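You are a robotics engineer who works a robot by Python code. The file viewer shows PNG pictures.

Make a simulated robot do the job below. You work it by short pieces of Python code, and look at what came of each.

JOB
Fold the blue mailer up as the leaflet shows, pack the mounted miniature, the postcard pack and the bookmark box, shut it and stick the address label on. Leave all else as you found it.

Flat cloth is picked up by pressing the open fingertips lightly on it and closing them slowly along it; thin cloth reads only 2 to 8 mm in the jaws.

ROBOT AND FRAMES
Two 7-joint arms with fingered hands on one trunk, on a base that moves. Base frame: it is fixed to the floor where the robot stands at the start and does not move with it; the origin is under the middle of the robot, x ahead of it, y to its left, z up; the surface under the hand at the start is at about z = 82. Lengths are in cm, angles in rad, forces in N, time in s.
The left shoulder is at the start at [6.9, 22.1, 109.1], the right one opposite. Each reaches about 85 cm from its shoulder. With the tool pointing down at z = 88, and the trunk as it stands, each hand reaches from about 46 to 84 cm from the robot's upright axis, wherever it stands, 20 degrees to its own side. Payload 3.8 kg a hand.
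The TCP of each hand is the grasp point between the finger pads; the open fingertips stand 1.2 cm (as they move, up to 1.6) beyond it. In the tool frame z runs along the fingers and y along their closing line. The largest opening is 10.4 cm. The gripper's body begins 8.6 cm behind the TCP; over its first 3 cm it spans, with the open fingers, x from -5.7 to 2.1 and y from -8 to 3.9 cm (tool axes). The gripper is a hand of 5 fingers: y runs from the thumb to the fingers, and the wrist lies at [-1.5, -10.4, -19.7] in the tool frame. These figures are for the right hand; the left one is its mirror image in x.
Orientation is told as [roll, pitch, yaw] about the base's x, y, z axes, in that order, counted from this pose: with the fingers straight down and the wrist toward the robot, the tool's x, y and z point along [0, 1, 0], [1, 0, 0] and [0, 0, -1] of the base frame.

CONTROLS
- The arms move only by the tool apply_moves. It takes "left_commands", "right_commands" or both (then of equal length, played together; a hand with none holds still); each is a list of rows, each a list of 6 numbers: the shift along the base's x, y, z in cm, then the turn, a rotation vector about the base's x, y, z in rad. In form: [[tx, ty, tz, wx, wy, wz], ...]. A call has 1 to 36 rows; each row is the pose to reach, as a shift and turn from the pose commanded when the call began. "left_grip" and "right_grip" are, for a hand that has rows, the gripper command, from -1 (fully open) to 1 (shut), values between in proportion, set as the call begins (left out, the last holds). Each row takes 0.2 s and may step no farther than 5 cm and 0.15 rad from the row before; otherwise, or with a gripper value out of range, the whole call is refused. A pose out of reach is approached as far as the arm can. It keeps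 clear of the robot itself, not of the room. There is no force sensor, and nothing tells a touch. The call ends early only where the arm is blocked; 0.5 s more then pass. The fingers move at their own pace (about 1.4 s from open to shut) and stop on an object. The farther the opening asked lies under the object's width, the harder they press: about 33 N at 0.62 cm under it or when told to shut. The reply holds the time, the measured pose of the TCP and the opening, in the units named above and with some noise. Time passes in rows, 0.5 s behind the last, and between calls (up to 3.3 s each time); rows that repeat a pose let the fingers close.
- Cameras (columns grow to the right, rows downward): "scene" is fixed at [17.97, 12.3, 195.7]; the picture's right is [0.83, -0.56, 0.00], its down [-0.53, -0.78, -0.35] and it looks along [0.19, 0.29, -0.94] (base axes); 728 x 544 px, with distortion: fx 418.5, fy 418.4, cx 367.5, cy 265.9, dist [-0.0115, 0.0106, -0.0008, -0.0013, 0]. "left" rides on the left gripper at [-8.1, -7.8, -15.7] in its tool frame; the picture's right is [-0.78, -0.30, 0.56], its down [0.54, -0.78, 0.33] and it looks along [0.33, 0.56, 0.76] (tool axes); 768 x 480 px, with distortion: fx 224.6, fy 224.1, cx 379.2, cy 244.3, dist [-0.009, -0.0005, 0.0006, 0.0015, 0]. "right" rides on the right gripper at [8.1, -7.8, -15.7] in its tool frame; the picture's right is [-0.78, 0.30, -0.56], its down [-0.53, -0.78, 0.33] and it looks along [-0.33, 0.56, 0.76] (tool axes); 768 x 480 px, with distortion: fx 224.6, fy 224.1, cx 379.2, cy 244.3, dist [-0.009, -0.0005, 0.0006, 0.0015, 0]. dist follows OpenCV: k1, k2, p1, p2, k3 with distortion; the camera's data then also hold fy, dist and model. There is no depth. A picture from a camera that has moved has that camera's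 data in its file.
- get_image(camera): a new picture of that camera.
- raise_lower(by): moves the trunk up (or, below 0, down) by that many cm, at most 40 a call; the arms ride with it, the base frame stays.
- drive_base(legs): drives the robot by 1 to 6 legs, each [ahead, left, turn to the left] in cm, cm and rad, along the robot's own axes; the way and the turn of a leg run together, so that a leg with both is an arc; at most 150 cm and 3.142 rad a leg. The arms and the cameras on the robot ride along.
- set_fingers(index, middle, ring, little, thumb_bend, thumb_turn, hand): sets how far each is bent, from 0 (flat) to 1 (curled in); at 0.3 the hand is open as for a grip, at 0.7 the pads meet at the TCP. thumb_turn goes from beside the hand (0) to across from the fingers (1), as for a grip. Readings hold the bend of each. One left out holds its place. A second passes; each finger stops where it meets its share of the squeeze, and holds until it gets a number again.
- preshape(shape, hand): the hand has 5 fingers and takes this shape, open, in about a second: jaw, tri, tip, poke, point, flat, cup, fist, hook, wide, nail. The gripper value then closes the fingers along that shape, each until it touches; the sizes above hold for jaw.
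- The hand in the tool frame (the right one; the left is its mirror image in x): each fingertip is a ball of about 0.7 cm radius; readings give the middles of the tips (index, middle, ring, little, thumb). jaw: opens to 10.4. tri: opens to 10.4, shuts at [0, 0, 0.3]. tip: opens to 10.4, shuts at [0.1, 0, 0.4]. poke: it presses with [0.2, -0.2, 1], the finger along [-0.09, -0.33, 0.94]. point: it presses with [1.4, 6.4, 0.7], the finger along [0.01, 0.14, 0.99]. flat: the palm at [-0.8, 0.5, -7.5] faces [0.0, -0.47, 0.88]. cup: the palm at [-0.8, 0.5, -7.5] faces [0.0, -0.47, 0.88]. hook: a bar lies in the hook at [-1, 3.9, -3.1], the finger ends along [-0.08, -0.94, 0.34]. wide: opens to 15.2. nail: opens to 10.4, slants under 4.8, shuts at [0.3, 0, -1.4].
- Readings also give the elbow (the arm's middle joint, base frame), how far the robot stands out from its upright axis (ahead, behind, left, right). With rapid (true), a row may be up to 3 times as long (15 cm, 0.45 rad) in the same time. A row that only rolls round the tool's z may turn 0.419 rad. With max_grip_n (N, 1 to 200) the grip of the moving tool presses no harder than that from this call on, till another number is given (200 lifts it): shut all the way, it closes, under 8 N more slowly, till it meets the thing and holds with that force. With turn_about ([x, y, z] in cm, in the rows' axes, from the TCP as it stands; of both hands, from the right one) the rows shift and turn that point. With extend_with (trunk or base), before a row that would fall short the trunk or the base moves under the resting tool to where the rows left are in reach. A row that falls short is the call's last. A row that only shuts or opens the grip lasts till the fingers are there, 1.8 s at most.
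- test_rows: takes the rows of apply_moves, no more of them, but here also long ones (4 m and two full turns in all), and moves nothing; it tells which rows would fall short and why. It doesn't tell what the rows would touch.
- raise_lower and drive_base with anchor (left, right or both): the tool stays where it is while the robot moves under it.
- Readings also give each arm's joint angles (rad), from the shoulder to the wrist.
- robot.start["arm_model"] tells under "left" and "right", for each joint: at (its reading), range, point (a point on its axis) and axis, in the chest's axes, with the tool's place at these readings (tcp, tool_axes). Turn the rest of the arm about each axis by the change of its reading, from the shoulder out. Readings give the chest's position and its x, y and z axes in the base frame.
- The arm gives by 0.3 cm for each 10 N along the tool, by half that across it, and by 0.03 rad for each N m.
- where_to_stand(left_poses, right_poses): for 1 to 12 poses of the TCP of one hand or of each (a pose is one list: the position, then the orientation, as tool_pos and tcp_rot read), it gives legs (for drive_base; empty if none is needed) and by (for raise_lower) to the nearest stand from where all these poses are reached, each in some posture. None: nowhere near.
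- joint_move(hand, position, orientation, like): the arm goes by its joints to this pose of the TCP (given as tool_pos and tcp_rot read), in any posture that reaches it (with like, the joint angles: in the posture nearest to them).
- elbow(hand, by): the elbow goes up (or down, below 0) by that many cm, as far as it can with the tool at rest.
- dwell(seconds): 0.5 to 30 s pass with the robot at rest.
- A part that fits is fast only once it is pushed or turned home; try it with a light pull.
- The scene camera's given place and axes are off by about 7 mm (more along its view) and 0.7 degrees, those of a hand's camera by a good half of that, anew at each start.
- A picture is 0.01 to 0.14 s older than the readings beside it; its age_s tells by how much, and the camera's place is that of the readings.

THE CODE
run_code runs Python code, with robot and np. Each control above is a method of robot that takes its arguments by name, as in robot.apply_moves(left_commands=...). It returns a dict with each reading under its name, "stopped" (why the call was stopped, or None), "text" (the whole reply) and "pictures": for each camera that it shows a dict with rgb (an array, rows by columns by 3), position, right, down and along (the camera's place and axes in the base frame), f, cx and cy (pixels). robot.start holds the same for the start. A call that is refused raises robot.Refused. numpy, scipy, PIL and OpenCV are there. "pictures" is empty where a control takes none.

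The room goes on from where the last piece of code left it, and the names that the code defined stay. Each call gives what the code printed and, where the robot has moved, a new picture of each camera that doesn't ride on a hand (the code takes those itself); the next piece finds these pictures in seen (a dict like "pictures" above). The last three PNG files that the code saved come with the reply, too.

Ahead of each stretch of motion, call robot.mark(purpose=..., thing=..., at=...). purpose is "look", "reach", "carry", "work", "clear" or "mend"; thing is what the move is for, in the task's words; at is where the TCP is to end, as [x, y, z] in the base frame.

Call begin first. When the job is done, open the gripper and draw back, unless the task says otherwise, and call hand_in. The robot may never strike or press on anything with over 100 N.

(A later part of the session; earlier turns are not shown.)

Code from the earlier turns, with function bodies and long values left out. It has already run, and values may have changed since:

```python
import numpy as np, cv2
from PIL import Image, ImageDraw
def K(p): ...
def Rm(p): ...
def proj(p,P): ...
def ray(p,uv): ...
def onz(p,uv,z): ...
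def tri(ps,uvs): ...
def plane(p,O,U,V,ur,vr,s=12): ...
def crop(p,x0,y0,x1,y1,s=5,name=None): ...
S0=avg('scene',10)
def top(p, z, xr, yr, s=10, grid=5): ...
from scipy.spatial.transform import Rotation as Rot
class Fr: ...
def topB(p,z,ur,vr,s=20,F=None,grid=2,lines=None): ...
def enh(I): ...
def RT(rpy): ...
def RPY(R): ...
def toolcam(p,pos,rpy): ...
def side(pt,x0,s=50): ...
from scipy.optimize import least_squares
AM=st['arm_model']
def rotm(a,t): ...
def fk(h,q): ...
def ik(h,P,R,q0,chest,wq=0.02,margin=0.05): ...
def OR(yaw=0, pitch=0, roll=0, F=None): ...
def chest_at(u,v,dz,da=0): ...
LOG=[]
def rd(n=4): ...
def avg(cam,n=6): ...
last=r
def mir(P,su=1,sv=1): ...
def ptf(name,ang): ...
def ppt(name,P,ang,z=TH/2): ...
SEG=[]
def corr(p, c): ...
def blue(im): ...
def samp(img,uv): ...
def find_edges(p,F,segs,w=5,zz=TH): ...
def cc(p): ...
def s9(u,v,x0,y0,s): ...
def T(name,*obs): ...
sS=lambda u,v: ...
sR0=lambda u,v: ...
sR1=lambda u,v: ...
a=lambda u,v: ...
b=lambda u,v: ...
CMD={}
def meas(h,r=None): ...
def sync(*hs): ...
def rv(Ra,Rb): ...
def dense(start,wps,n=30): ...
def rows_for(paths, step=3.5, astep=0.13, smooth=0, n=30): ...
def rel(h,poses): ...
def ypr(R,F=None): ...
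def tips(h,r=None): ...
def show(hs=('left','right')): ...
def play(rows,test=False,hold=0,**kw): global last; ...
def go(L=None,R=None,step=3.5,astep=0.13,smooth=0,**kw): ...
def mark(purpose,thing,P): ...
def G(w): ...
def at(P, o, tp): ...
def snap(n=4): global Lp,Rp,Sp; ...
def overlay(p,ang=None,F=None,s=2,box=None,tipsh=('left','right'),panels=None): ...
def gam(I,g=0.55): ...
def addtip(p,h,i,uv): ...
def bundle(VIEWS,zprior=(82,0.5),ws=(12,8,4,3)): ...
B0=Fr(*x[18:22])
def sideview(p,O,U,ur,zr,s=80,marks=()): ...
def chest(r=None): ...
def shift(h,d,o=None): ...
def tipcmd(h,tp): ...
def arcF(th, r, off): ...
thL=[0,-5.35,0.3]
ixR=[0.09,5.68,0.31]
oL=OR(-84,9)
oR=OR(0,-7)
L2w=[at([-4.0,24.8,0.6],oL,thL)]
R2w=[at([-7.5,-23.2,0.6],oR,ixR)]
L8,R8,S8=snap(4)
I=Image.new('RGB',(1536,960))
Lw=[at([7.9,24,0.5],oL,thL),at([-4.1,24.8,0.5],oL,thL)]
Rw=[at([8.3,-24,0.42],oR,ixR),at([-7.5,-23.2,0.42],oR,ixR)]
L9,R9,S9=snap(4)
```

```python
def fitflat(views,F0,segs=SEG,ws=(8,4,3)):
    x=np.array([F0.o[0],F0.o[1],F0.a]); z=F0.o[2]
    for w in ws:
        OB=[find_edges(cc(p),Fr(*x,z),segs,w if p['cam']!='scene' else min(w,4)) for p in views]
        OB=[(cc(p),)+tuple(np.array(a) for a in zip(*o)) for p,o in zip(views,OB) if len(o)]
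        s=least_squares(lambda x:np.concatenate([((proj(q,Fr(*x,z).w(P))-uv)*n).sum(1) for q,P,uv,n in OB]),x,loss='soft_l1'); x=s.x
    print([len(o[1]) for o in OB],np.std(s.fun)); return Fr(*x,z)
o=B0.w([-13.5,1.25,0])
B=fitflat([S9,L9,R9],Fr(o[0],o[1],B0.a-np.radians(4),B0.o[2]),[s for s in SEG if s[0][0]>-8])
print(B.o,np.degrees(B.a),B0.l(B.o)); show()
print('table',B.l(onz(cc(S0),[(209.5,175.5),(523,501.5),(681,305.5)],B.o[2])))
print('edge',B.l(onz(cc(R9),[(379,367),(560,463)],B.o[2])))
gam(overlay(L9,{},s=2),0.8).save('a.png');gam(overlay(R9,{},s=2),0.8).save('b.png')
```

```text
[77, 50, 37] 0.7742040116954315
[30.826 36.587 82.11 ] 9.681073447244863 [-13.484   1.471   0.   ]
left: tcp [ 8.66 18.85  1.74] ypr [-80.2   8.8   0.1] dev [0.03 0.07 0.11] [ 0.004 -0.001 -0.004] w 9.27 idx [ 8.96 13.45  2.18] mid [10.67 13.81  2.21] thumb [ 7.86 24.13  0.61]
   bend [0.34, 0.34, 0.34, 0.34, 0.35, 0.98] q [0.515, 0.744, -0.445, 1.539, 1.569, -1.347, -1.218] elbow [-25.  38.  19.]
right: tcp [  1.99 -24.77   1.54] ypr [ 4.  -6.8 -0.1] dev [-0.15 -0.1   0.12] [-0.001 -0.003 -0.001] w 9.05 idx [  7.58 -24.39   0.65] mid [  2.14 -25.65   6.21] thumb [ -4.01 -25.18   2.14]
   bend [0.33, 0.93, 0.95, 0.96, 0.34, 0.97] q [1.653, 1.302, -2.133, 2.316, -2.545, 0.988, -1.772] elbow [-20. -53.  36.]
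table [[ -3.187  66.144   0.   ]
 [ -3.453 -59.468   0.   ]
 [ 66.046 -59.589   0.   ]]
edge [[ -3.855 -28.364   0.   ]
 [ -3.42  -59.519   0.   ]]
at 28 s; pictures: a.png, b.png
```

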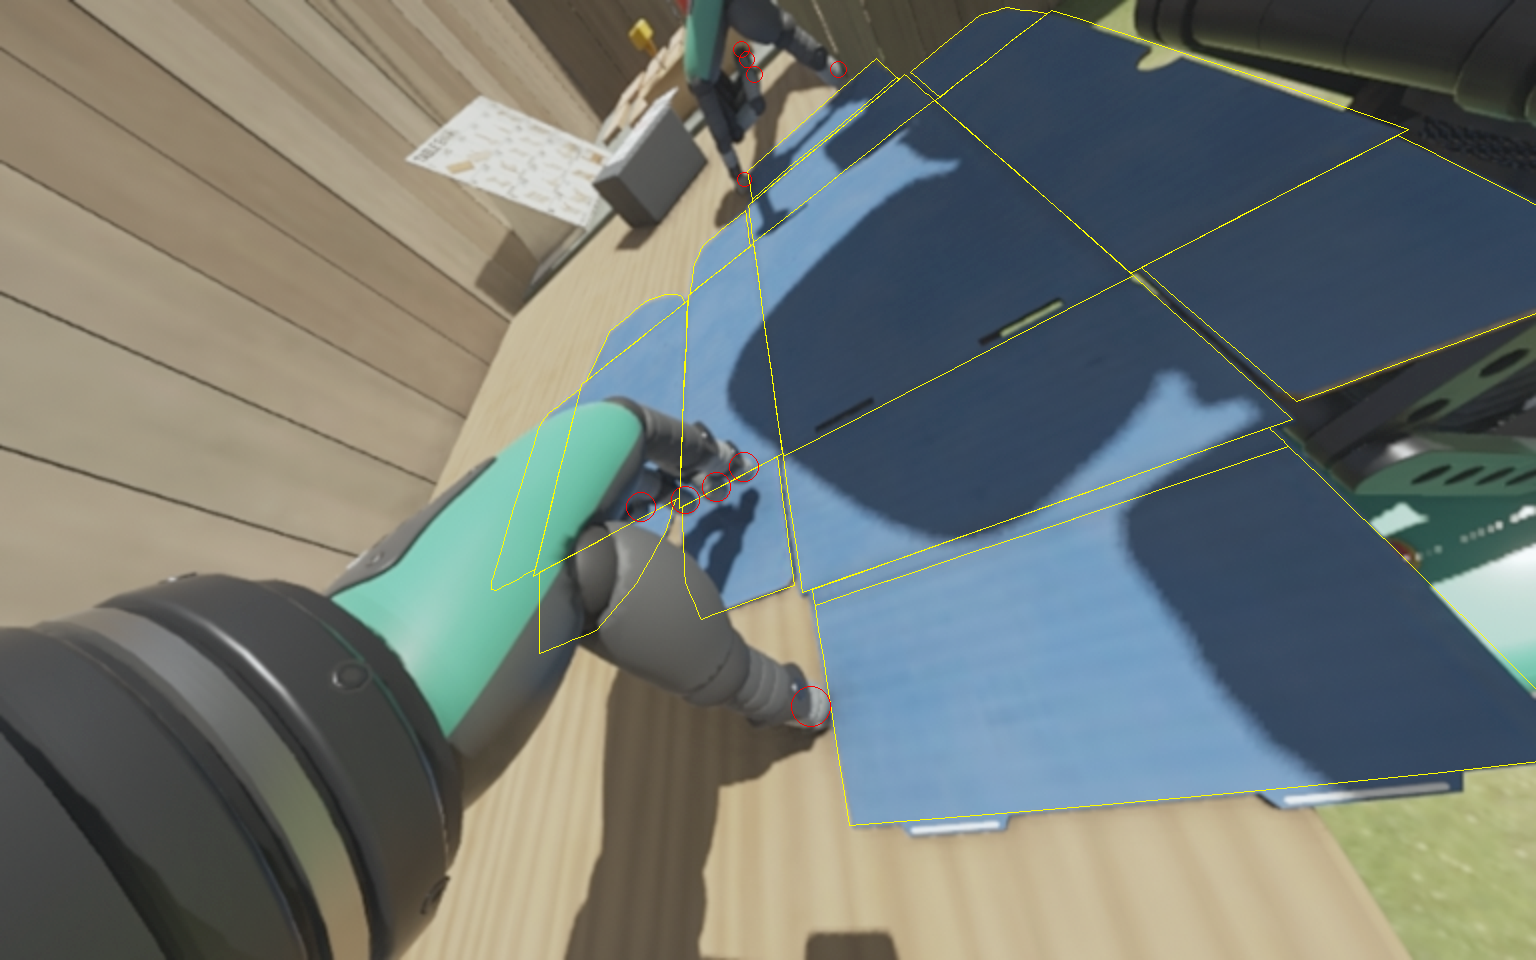

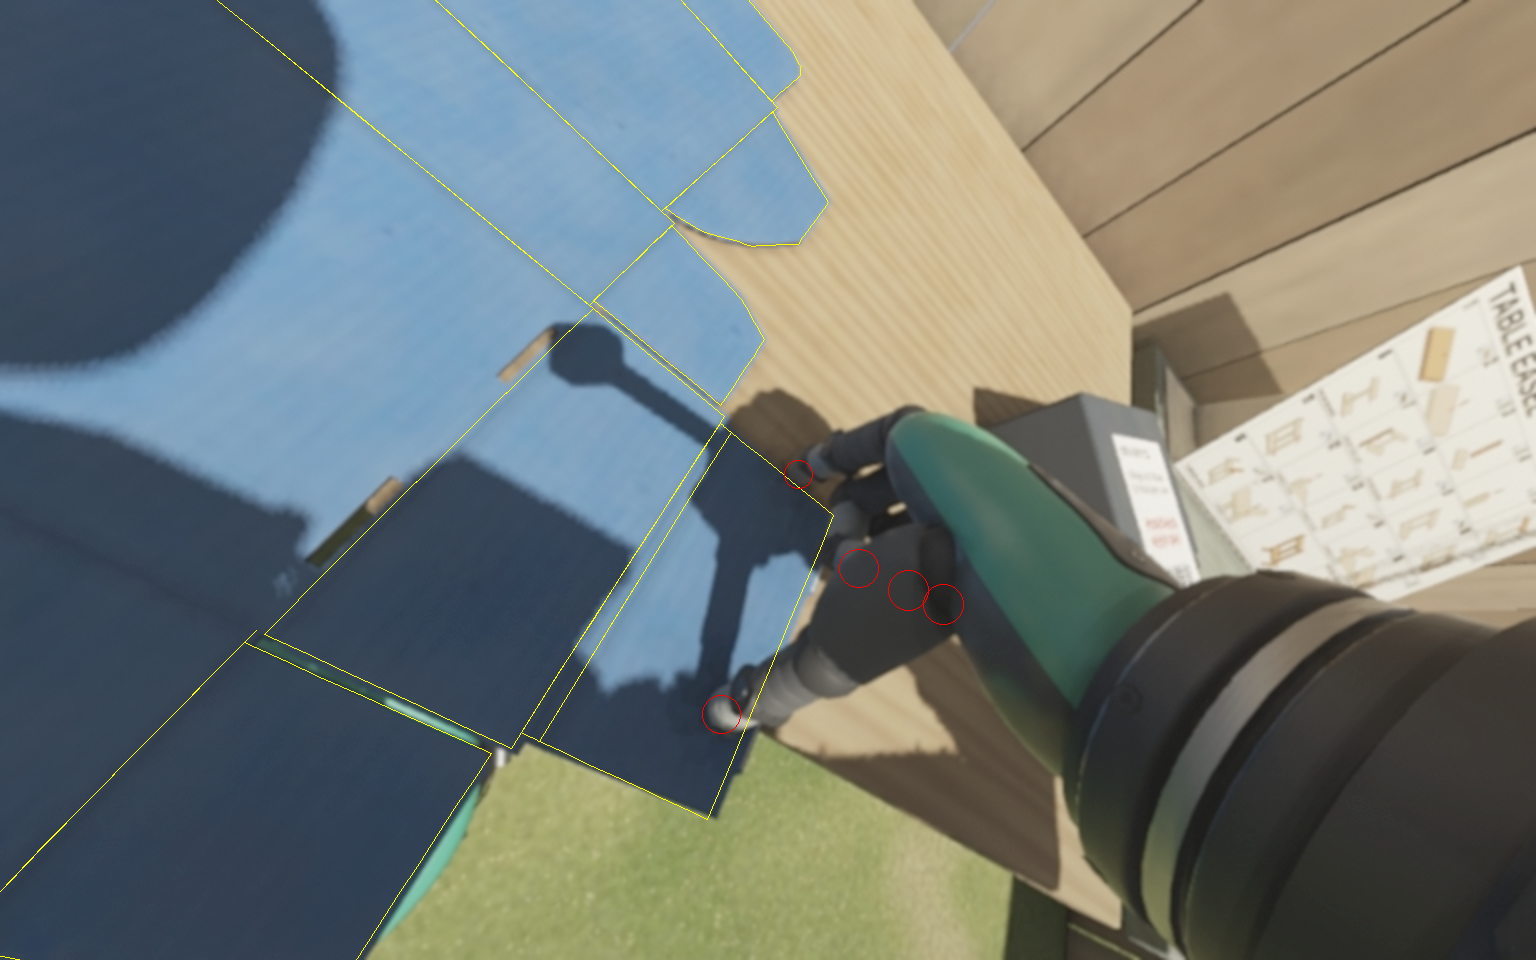

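```python
print(B.l([*last['robot x, y, heading'][:2],0]),np.degrees(last['robot x, y, heading'][2]-B.a))
mark('reach','blue mailer base',[2,6.5,3])
Lw=[shift('left',[0.6,0,2.2]),([2,6.5,3.2],OR(-88,0))]
Rw=[shift('right',[0.6,0,2.5]),([2,-12,7],OR(0,15))]
go(Lw,Rw,step=[2,3.5],smooth=8,right_grip=G(5.4),left_grip=G(7))
def drive_to(u,v,da=0,F=None,**kw):
    global last
    F=F or B; x,y,hd=last['robot x, y, heading']; t=F.w([u,v,0]); a=F.a+np.radians(da)-hd
    d=Rot.from_euler('z',-hd).apply([t[0]-x,t[1]-y,0])[:2]
    M=np.eye(2) if abs(a)<1e-4 else np.array([[np.sin(a),-(1-np.cos(a))],[1-np.cos(a),np.sin(a)]])/a
    leg=np.linalg.solve(M,d); r=robot.drive_base(legs=[[float(leg[0]),float(leg[1]),float(a)]],**kw); last=r; LOG.append(r)
    print('drive',leg,a,r['stopped'],F.l([*r['robot x, y, heading'][:2],0])[:2],np.degrees(r['robot x, y, heading'][2]-F.a)); sync(); return r
mark('reach','blue mailer front wall',[-15,-8,7])
drive_to(-55,0,anchor='left'); show()
```

```text
[-36.632  -4.308 -82.11 ] 3.611547399790237
["left joints allow a turn about the tool's z of: [2.618, -2.618]", "right joints allow a turn about the tool's z of: [4.887, -0.175]"]
drive [-18.217   4.884] -0.0630333932181796 None [-55.237  -0.445] 0.6894626446230379
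left: tcp [1.88 6.64 3.38] ypr [-88.2  -0.2   0. ] dev [0. 0. 0.] [0. 0. 0.] w 7.08 idx [1.46 2.36 2.97] mid [3.1  2.51 2.98] thumb [ 1.75 10.95  3.19]
   bend [0.43, 0.43, 0.43, 0.44, 0.43, 0.99] q [1.004, 0.269, -0.731, 0.997, 1.297, -1.391, -1.166] elbow [-28.  28.  23.]
right: tcp [-16.78 -10.12   7.15] ypr [-3.5 15.2  0.2] dev [0. 0. 0.] [0. 0. 0.] w 5.36 idx [-13.84 -10.22   8.95] mid [-18.49 -10.92  11.51] thumb [-20.37  -9.97   7.34]
   bend [0.55, 0.93, 0.95, 0.96, 0.38, 1.0] q [1.785, 0.709, -2.279, 2.445, -2.873, 1.504, -1.023] elbow [-28. -40.  39.]
at 34 s; pictures: scene
```

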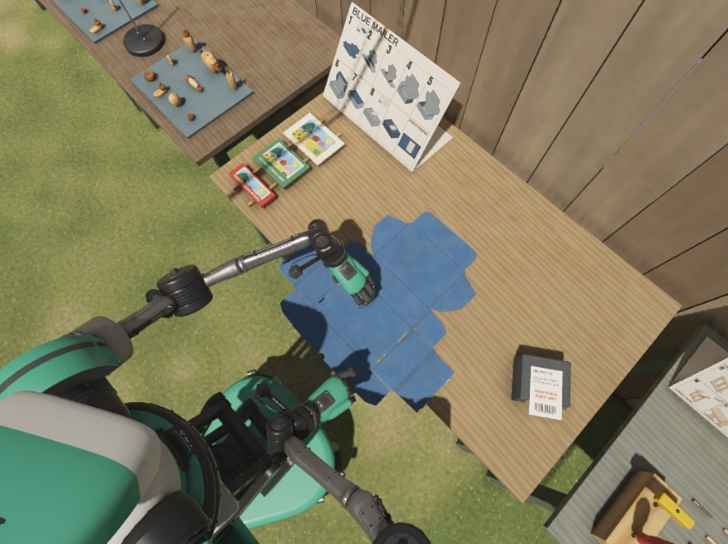

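```python
thN=np.array(last['right_fingertips'][4]); print(last['right_fingertips'])
def arcF(th,r,off,v=-7):
    t=np.radians(th); return np.array([-7.85-r*np.cos(t)+off*np.sin(t),v,0.1+r*np.sin(t)+off*np.cos(t)])
Rw=[at([-17.3,-7,1],OR(0,27),thN),at([-17,-7,-1.3],OR(0,28),thN),at([-14.35,-7,-1.2],OR(0,28),thN)]
Lw=[([2,6.5,1.8],OR(-88,0)),([2,6.5,1.0],OR(-88,0)),([2,6.5,1.0],OR(-88,0))]
arc=[at(arcF(t,6.45,-0.82),OR(0,float(np.interp(t,[0,70,115],[28,8,0]))),thN) for t in range(0,116,5)]
go(Lw+[Lw[-1]]*len(arc),Rw+arc,step=[3,1.5,1.2]+[1.3]*len(arc),test=True)
def manifold(h,P,R,n=40):
    out=[];rng=np.random.default_rng(0); rg=np.array(AM[h]['range'])
    for i in range(n):
        q,e,pts=ik(h,B.w(P),R,rng.uniform(rg[:,0],rg[:,1]),chest())
        if e<0.1: out.append((np.round(B.l(pts[3])),np.round(q,2),round(min((q-rg[:,0]).min(),(rg[:,1]-q).min()),2)))
    seen_=set()
    for o in sorted(out,key=lambda o:o[0][2]):
        k=tuple(np.round(o[0]/4))+(np.sign(o[1][5]),)
        if k not in seen_: seen_.add(k); print(*o)
manifold('right',*Rw[-1])
```

```text
[[0.08, 3.31, -0.96], [-0.89, -0.46, -4.65], [-2.5, -0.7, -5.56], [-3.58, -0.85, -6.18], [-0.07, -3.42, -1.13]]
16 rows: right hand would fall short: row 2, 3, 4, 5, 6, 7, 8 (row 2: joint 3, 5 at its end (1 is at the shoulder); short by 1.8 cm and 0.052 rad; another posture of the arm reaches the last pose; with extend_with the robot looks for a place from which the rows are in reach)
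left fingertips at the last pose, as now bent (base frame): [[31.9, 39.0, 82.7], [33.6, 39.3, 82.7], [35.3, 39.6, 83.1], [36.7, 39.8, 84.4], [30.8, 47.4, 82.8]]
right fingertips at the last pose, as now bent (base frame): [[32.8, 29.9, 88.2], [29.2, 28.3, 91.9], [29.2, 26.7, 92.7], [29.3, 25.6, 93.4], [26.0, 28.7, 88.3]]
[-56. -27.  10.] [-0.17  0.22 -0.55  2.06 -0.72 -0.84  0.85] 0.45
[-57. -26.  10.] [-0.19  0.17 -0.52  2.06 -0.72 -0.81  0.81] 0.45
[-51. -33.  11.] [ 0.01  0.44 -0.75  2.06  2.46  1.   -2.04] 0.4
[-50. -34.  12.] [ 0.08  0.51 -0.83  2.06  2.48  1.05 -1.97] 0.38
[-44. -38.  14.] [ 0.32  0.65 -1.08  2.06 -0.59 -1.18  1.37] 0.45
[-40. -39.  17.] [ 0.56  0.72 -1.33  2.06 -0.51 -1.28  1.53] 0.45
[-38. -39.  19.] [ 0.68  0.74 -1.45  2.06 -0.48 -1.32  1.61] 0.45
[-36. -40.  20.] [ 0.8   0.74 -1.57  2.06 -0.44 -1.35  1.68] 0.45
at 34 s; pictures: scene
```

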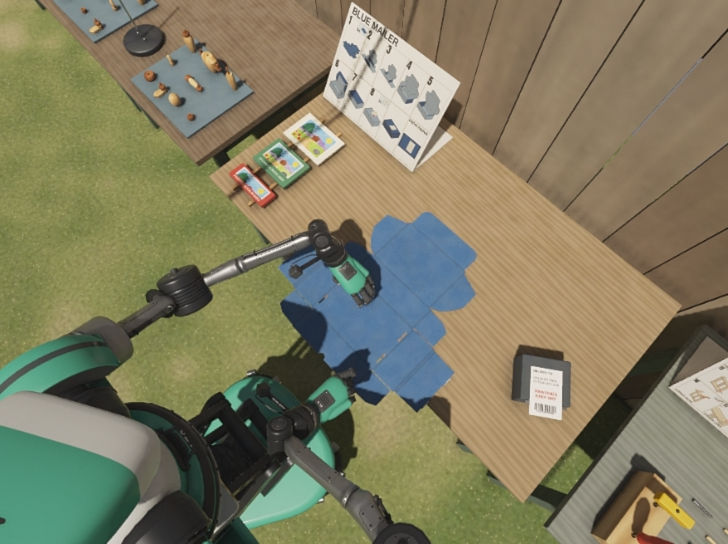

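```python
q0=np.array(last['right_joint angles']); Pt,Rt_=at([-19.5,-8,5],OR(0,25),thN)
ch=chest()
for seed in ([0.32,0.65,-1.08,2.06,-0.59,-1.18,1.37],[0.8,0.74,-1.57,2.06,-0.44,-1.35,1.68]):
    q1,e,pts=ik('right',B.w(Pt),Rt_,seed,ch); print(q1,e,B.l(pts[3]))
    for t in np.linspace(0,1,11):
        p,R,pts,_=fk('right',q0+(q1-q0)*t); W=lambda v:np.round(B.l(ch[1]@(p+R@np.array(v))+ch[0]))
        print(W([0,0,0]),W([0,3.3,-1]),W([0,-3.4,-1]),'cam',W([8.1,-7.8,-15.7]),'wrist',W([-1.5,-10.4,-19.7]))
```

```text
[ 0.09   0.642 -0.879  2.363 -0.548 -1.294  1.111] 0.0013469597120264643 [-49.547 -37.752  13.375]
[-17. -10.   7.] [-14. -10.   9.] [-20. -10.   7.] cam [-28.  -1.  20.] wrist [-32. -11.  23.]
[-25.  -2.   3.] [-22.  -3.   4.] [-29.  -2.   5.] cam [-29.   1.  22.] wrist [-33.  -9.  23.]
[-34.   5.   5.] [-31.   4.   3.] [-36.   5.   7.] cam [-29.   2.  23.] wrist [-34.  -7.  23.]
[-39.  12.  10.] [-38.  11.   7.] [-40.  11.  14.] cam [-28.   2.  23.] wrist [-35.  -6.  23.]
[-40.  16.  18.] [-40.  16.  15.] [-39.  14.  21.] cam [-27.   1.  21.] wrist [-35.  -5.  23.]
[-36.  17.  25.] [-38.  18.  23.] [-34.  15.  27.] cam [-28.   1.  18.] wrist [-35.  -5.  23.]
[-29.  16.  29.] [-32.  17.  28.] [-27.  12.  29.] cam [-30.   2.  16.] wrist [-35.  -5.  23.]
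[-21.  11.  28.] [-23.  14.  30.] [-20.   8.  27.] cam [-32.   2.  16.] wrist [-34.  -6.  23.]
[-15.   5.  23.] [-16.   8.  26.] [-16.   3.  21.] cam [-33.   3.  16.] wrist [-34.  -6.  22.]
[-13.  -1.  15.] [-12.  -0.  18.] [-16.  -3.  13.] cam [-32.   2.  17.] wrist [-34.  -8.  20.]
[-16.  -8.   5.] [-13.  -8.   8.] [-19.  -8.   5.] cam [-30.   0.  16.] wrist [-34.  -9.  19.]
[ 0.414  0.791 -1.174  2.363 -0.454 -1.419  1.344] 0.0014249540700021178 [-43.19  -40.902  17.216]
[-17. -10.   7.] [-14. -10.   9.] [-20. -10.   7.] cam [-28.  -1.  20.] wrist [-32. -11.  23.]
[-25.  -3.   3.] [-22.  -4.   3.] [-28.  -3.   5.] cam [-29.   0.  22.] wrist [-33. -10.  23.]
[-33.   4.   4.] [-30.   2.   3.] [-35.   4.   7.] cam [-28.   0.  22.] wrist [-33.  -9.  23.]
[-37.  10.   9.] [-36.   8.   6.] [-38.   9.  13.] cam [-26.  -0.  21.] wrist [-34.  -8.  23.]
[-38.  14.  16.] [-39.  13.  13.] [-37.  12.  19.] cam [-26.  -1.  19.] wrist [-34.  -7.  22.]
[-34.  15.  22.] [-37.  16.  20.] [-32.  13.  24.] cam [-28.  -2.  16.] wrist [-34.  -7.  22.]
[-28.  14.  25.] [-31.  16.  25.] [-26.  11.  25.] cam [-30.  -1.  14.] wrist [-34.  -7.  22.]
[-21.  11.  25.] [-23.  13.  26.] [-20.   7.  23.] cam [-33.   0.  14.] wrist [-34.  -7.  21.]
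[-16.   5.  20.] [-16.   7.  23.] [-17.   2.  18.] cam [-34.   1.  15.] wrist [-34.  -8.  21.]
[-14.  -1.  13.] [-12.  -0.  16.] [-16.  -3.  11.] cam [-32.   2.  16.] wrist [-34.  -8.  20.]
[-16.  -8.   5.] [-13.  -8.   8.] [-19.  -8.   5.] cam [-30.   0.  16.] wrist [-34.  -9.  19.]
at 34 s; pictures: none, as the robot has not moved
```

```python
def jmove(h,P,R,seed):
    global last
    q1,e,pts=ik(h,B.w(P),R,seed,chest())
    r=robot.joint_move(hand=h,position=[float(v) for v in B.w(P)],orientation=[float(v) for v in RPY(R)],like=[float(v) for v in q1])
    last=r; LOG.append(r); CMD[h]=(B.w(P),R); print(r['stopped'],r['time_s'])
Pt,Rt_=at([-20.5,-9,7],OR(12,26),thN)
mark('reach','blue mailer front wall',Pt)
try: jmove('right',Pt,Rt_,[0.8,0.9,-1.5,2.2,-0.6,-1.35,1.5])
except robot.Refused as e: print(e)
show()
```

```text
None 38.4
left: tcp [1.86 6.61 3.38] ypr [-88.1  -0.2   0. ] dev [-0.01 -0.03  0.  ] [0.    0.    0.002] w 7.08 idx [1.45 2.33 2.97] mid [3.09 2.48 2.98] thumb [ 1.72 10.92  3.19]
   bend [0.43, 0.43, 0.43, 0.44, 0.43, 0.99] q [1.004, 0.269, -0.731, 0.998, 1.297, -1.391, -1.166] elbow [-28.  28.  22.]
right: tcp [-17.02  -8.16   7.37] ypr [12.2 25.9  0. ] dev [ 0.    0.03 -0.11] [-0.     0.002  0.004] w 5.36 idx [-14.54  -7.54   9.68] mid [-19.22  -9.55  11.35] thumb [-20.49  -8.98   6.89]
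   bend [0.55, 0.93, 0.95, 0.96, 0.38, 1.0] q [0.571, 1.011, -1.283, 2.477, -0.339, -1.22, 1.372] elbow [-42. -45.  23.]
at 38 s; pictures: scene
```

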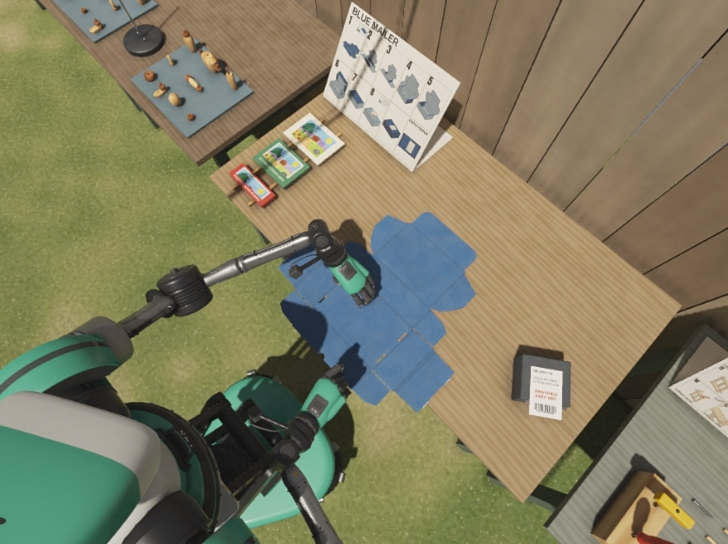

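```python
Rw=[at([-17.6,-7,1],OR(3,27),thN),at([-17,-7,-1.3],OR(0,28),thN),at([-14.35,-7,-1.2],OR(0,28),thN)]
Lw=[([2,6.5,1.8],OR(-88,0)),([2,6.5,1.0],OR(-88,0)),([2,6.5,1.0],OR(-88,0))]
def arcs(ts): return [at(arcF(t,6.45,-0.82),OR(0,float(np.interp(t,[0,70,115],[28,8,0]))),thN) for t in ts]
arc=arcs(range(0,116,5))
r=go(Lw+[Lw[-1]]*len(arc),Rw+arc,step=[3,1.5,1.2]+[1.3]*len(arc),test=True)
if 'every row' in r['text']:
    mark('reach','blue mailer front wall',Rw[-1][0])
    go(Lw,Rw,step=[3,1.5,1.2])
    arc=arcs(range(0,46,5)); mark('work','blue mailer front wall',arc[-1][0])
    go(None,arc,step=1.2); show()
    La,Ra,Sa=snap(4)
    gam(overlay(La,{'F':45},s=2),0.7).save('a.png');gam(overlay(Ra,{'F':45},s=2),0.7).save('b.png')
```

```text
16 rows: every row is in reach
left fingertips at the last pose, as now bent (base frame): [[31.9, 39.0, 82.7], [33.6, 39.3, 82.7], [35.3, 39.6, 83.1], [36.7, 39.8, 84.4], [30.8, 47.4, 82.8]]
right fingertips at the last pose, as now bent (base frame): [[32.9, 29.9, 88.3], [29.3, 28.4, 92.0], [29.3, 26.8, 92.8], [29.4, 25.7, 93.5], [26.1, 28.8, 88.4]]
["left joints allow a turn about the tool's z of: [0.349, -3.142]", "right joints allow a turn about the tool's z of: [1.92, -1.745]"]
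["right joints allow a turn about the tool's z of: [1.396, -4.538]"]
left: tcp [2.32 6.33 1.76] ypr [-88.    0.3   0.1] dev [ 0.32 -0.17  0.76] [-0.005 -0.002 -0.   ] w 7.06 idx [2.02 2.1  1.32] mid [3.56 1.85 1.4 ] thumb [ 2.17 10.5   1.45]
   bend [0.43, 0.41, 0.43, 0.44, 0.44, 0.99] q [0.998, 0.244, -0.728, 0.935, 1.295, -1.358, -1.21] elbow [-28.  27.  22.]
right: tcp [-9.68 -7.05  3.71] ypr [ 0.1 15.4 -0.2] dev [-0.28 -0.12 -0.17] [-0.003 -0.004  0.   ] w 5.44 idx [-6.74 -6.96  5.51] mid [-11.35  -7.93   8.07] thumb [-13.39  -7.16   3.69]
   bend [0.55, 0.93, 0.95, 0.96, 0.38, 1.0] q [0.646, 0.696, -1.148, 2.136, -0.072, -1.381, 1.265] elbow [-38. -39.  18.]
at 42 s; pictures: scene, a.png, b.png
```

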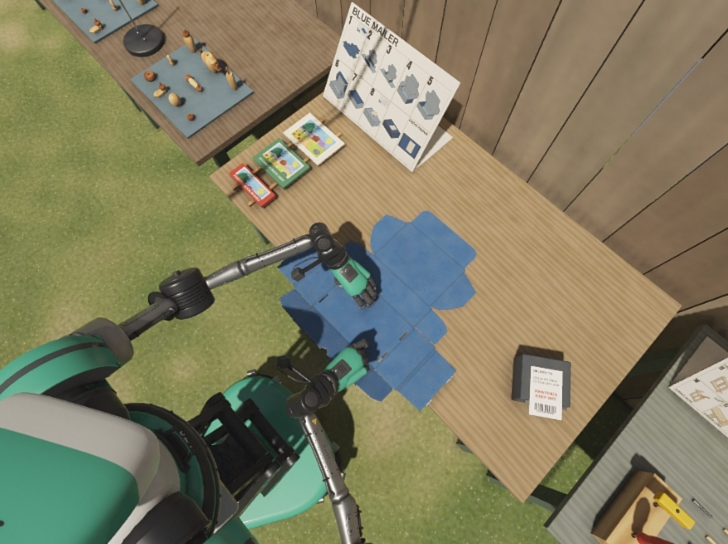

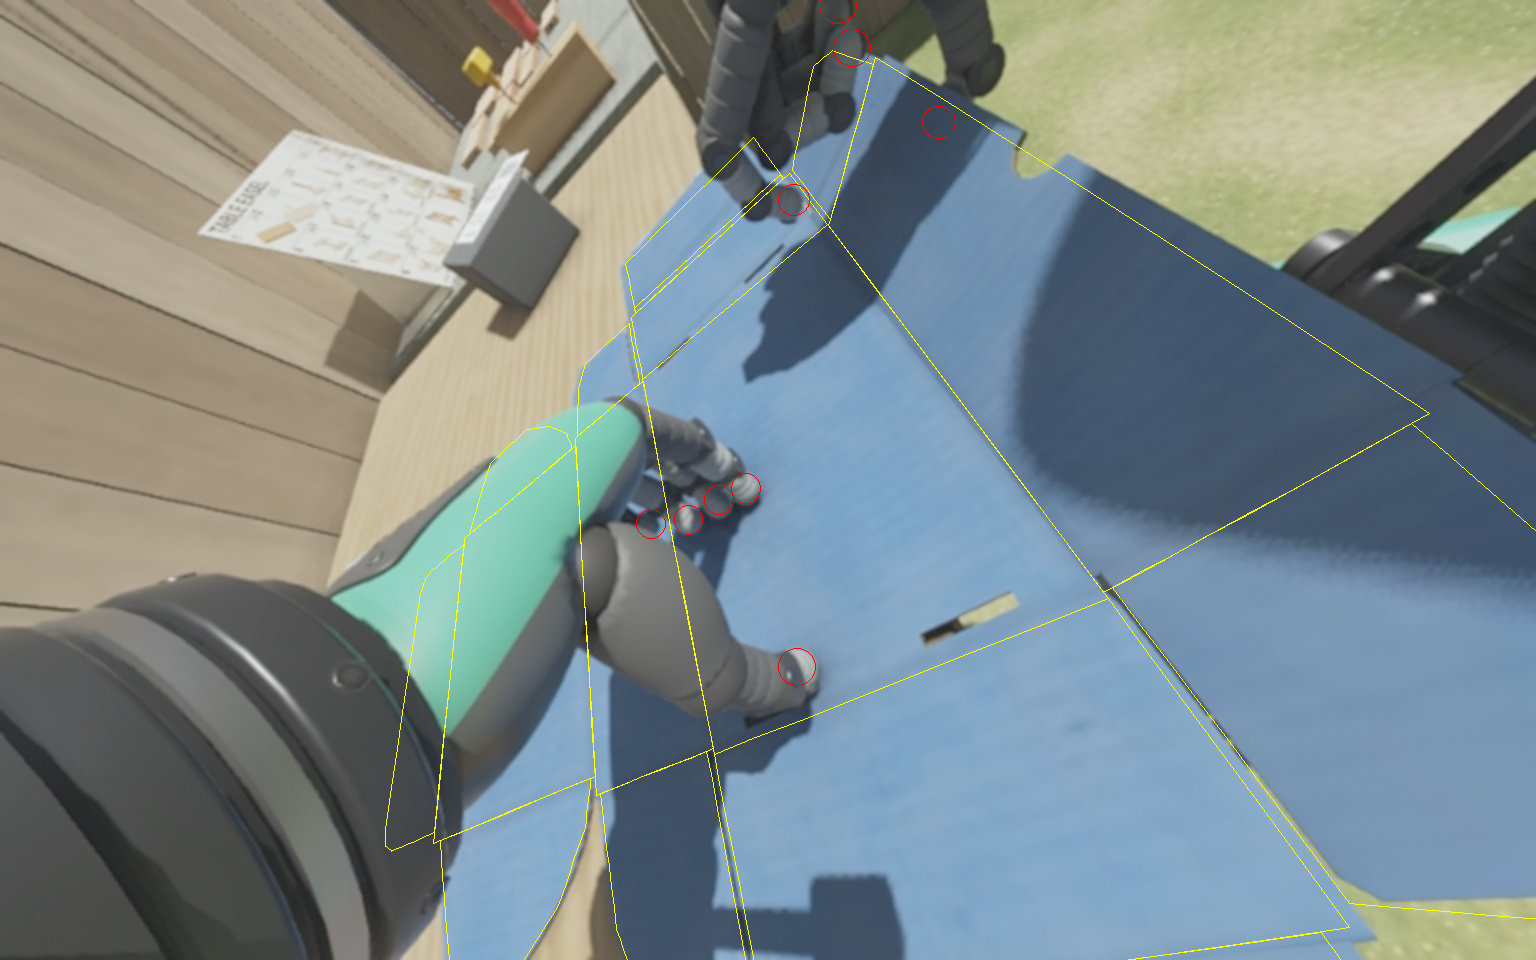

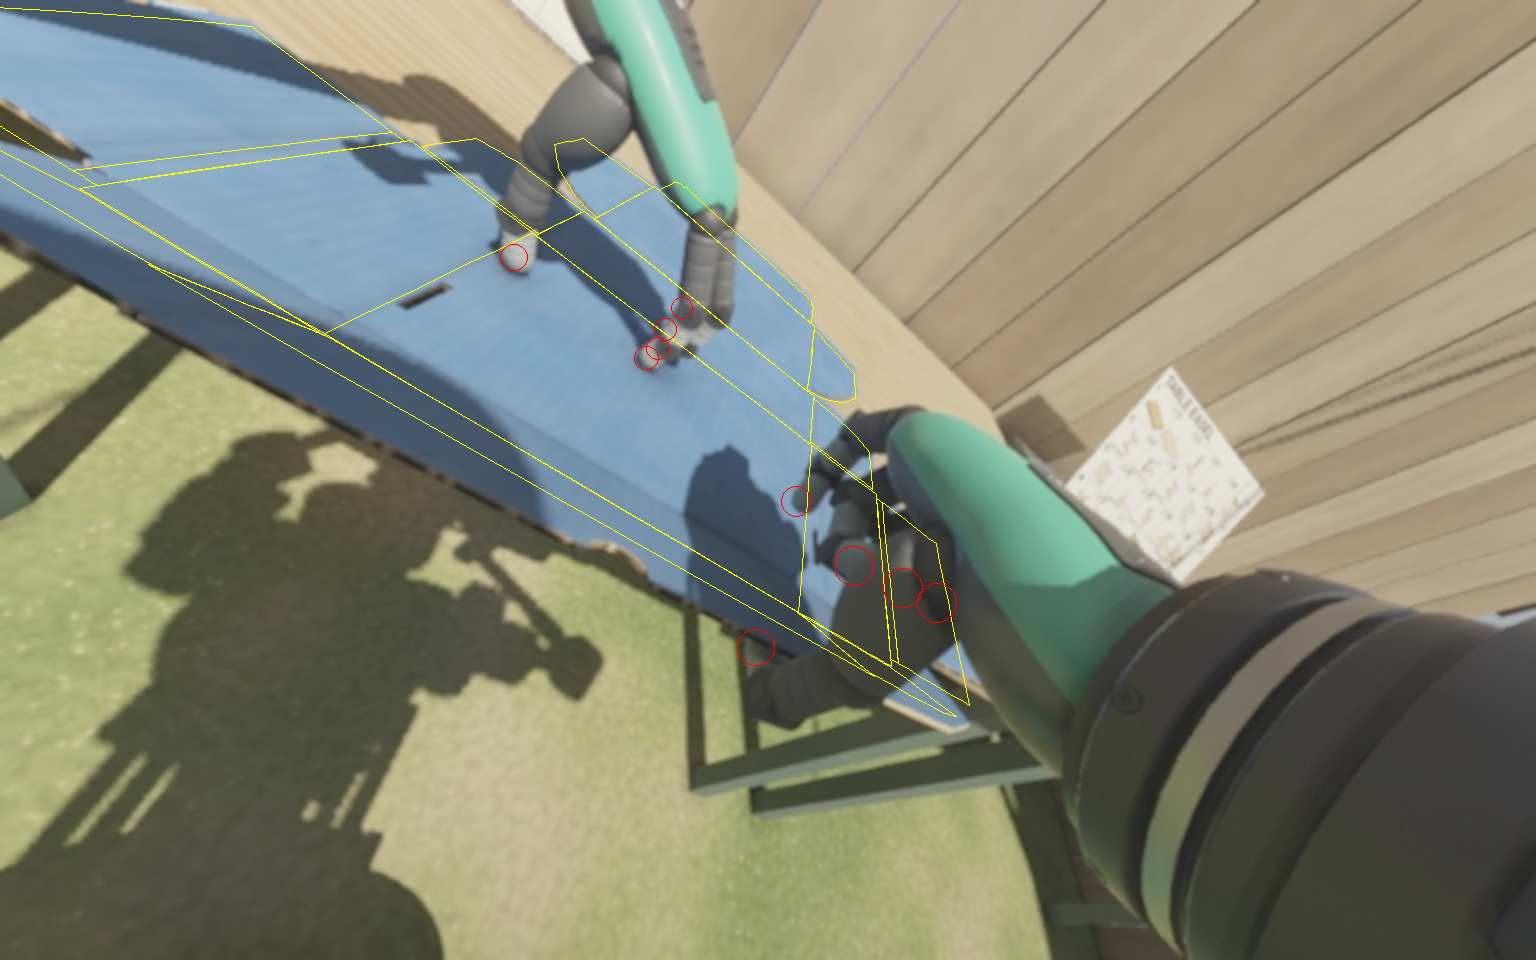

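```python
class Fr6(Fr):
    def __init__(s,F,d):
        s.o=F.w([d[0],d[1],d[2]]); s.R=F.R@Rot.from_euler('zyx',[d[3],d[4],d[5]],degrees=True).as_matrix(); s.a=F.a+np.radians(d[3])
def fitpts(obs,ang,free,pose=(0,1,3),F=None,d0=None,verbose=True):
    # obs: (picture, panel, (u,v) flat, pixel)
    F=F or B; d0=np.zeros(6) if d0 is None else np.array(d0,float)
    def un(x):
        d=d0.copy(); d[list(pose)]=x[:len(pose)]; a=dict(ang); a.update(zip(free,x[len(pose):])); return d,a
    def res(x):
        d,a=un(x); Fx=Fr6(F,d)
        return np.concatenate([proj(cc(p),Fx.w(ppt(k,P,a)))[0]-np.array(uv) for p,k,P,uv in obs])
    s=least_squares(res,np.r_[d0[list(pose)],[ang.get(k,0) for k in free]],loss='soft_l1',f_scale=2); d,a=un(s.x)
    if verbose: print('pose',np.round(d,2),{k:round(float(a[k]),1) for k in free},'res',np.round(s.fun,1))
    return Fr6(F,d),a
h2=lambda u,v:((u+.5)/2-.5,(v+.5)/2-.5)
obs=[(La,'base',(-7.85,12),h2(1100,577)),(La,'base',(-5.8,11.5),h2(1016,598)),(La,'base',(-2.5,11.5),h2(922,640)),(La,'F',(-15.35,11.85),h2(1465,380)),(La,'F',(-15.35,1),h2(1066,155)),(La,'F',(-15.35,-1),h2(1026,133)),(La,'F',(-15.35,-11.85),h2(886,55)),
(La,'base',(-5.8,-11.5),h2(784,246)),(La,'base',(-2.5,-11.5),h2(746,281)),(Ra,'base',(-5.8,11.5),h2(405,304)),(Ra,'base',(-2.5,11.5),h2(447,288)),(Ra,'F',(-15.35,1),h2(588,546)),(Ra,'F',(-15.35,-1),h2(646,577))]
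Fx,a=fitpts(obs,{'F':30},['F'],pose=range(6)); print(B.l(Fx.w([[-7.85,0,0],[7.85,0,0]])),B.l(Fx.w(ppt('F',(-15.35,-7),a))))
gam(overlay(Ra,a,Fx,s=4,box=(220,200,520,420)),0.6).save('a.png')
```

```text
pose [ 0.34 -0.21  0.58  1.11  3.93  0.04] {'F': 26.2} res [-2.7  2.2 -0.2 -0.3 -0.1  0.4 -2.6 -3.6 -0.3 -1.8  0.1 -1.4 -0.2 -0.3  0.4 -0.7 -0.8  1.6 -5.7  1.8 -1.9 -1.8 -4.6  0.2 -4.4 -0.2]
[[-7.488 -0.367  1.117]
 [ 8.172 -0.063  0.041]] [[-13.829  -7.498   4.962]]
at 42 s; pictures: a.png
```

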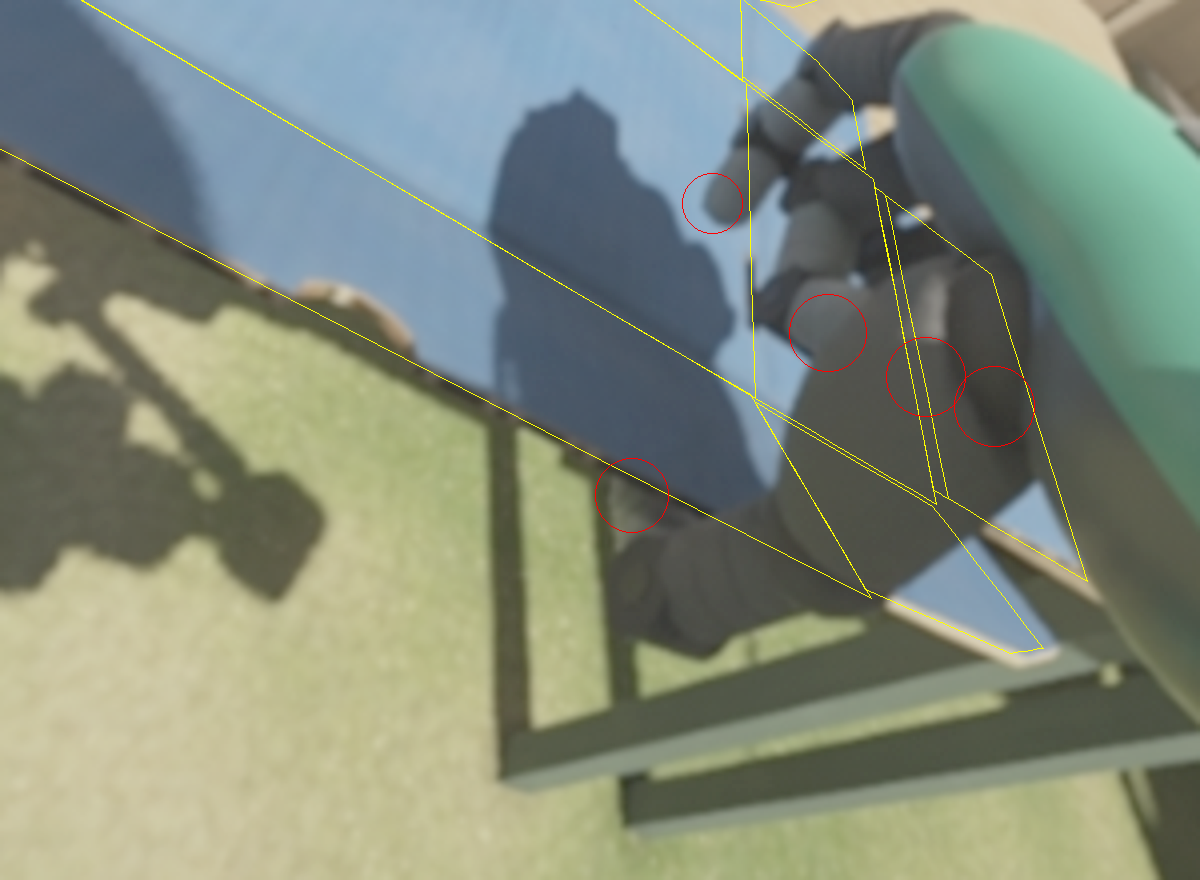

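```python
def arcF(th,r,off,v=-7,c=(-7.85,0.1)):
    t=np.radians(th); return np.array([c[0]-r*np.cos(t)+off*np.sin(t),v,c[1]+r*np.sin(t)+off*np.cos(t)])
def arcs(ts): return [at(arcF(t,6.5,-0.82,c=(-7.55,float(np.interp(t,[45,80],[0.7,0.15])))),OR(0,float(np.interp(t,[0,70,115],[28,8,0]))),thN) for t in ts]
arc=arcs(range(48,113,4)); mark('work','blue mailer front wall',arc[-1][0])
Lw=[([2,6.5,float(np.interp(i,[0,6],[0.95,0.7]))],OR(-88,0)) for i in range(len(arc))]
go(Lw,arc,step=1.0); show()
La,Ra,Sa=snap(4)
gam(overlay(La,{'F':110},s=2),0.7).save('a.png');gam(overlay(Ra,{'F':110},s=2),0.7).save('b.png')
```

```text
["left joints allow a turn about the tool's z of: [0.349, -3.142]", "right joints allow a turn about the tool's z of: [1.047, -2.793]"]
left: tcp [2.01 6.61 1.4 ] ypr [-88.2  -0.1   0.2] dev [0.01 0.11 0.7 ] [ 0.001 -0.003 -0.003] w 6.12 idx [1.65 3.07 0.97] mid [3.24 2.65 1.05] thumb [ 2.02 10.33  1.03]
   bend [0.48, 0.45, 0.43, 0.44, 0.46, 1.0] q [0.997, 0.243, -0.733, 0.929, 1.29, -1.354, -1.216] elbow [-28.  27.  22.]
right: tcp [-2.66 -6.88  5.51] ypr [ 0.3  0.7 -0.2] dev [-0.22  0.05  0.12] [-0.003 -0.003  0.005] w 5.39 idx [ 0.64 -6.78  6.51] mid [-3.17 -7.76 10.16] thumb [-6.2  -6.87  6.57]
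   bend [0.55, 0.93, 0.95, 0.96, 0.38, 1.0] q [0.857, 0.543, -1.019, 1.813, 0.379, -1.41, 1.004] elbow [-32. -35.  20.]
at 45 s; pictures: scene, a.png, b.png
```

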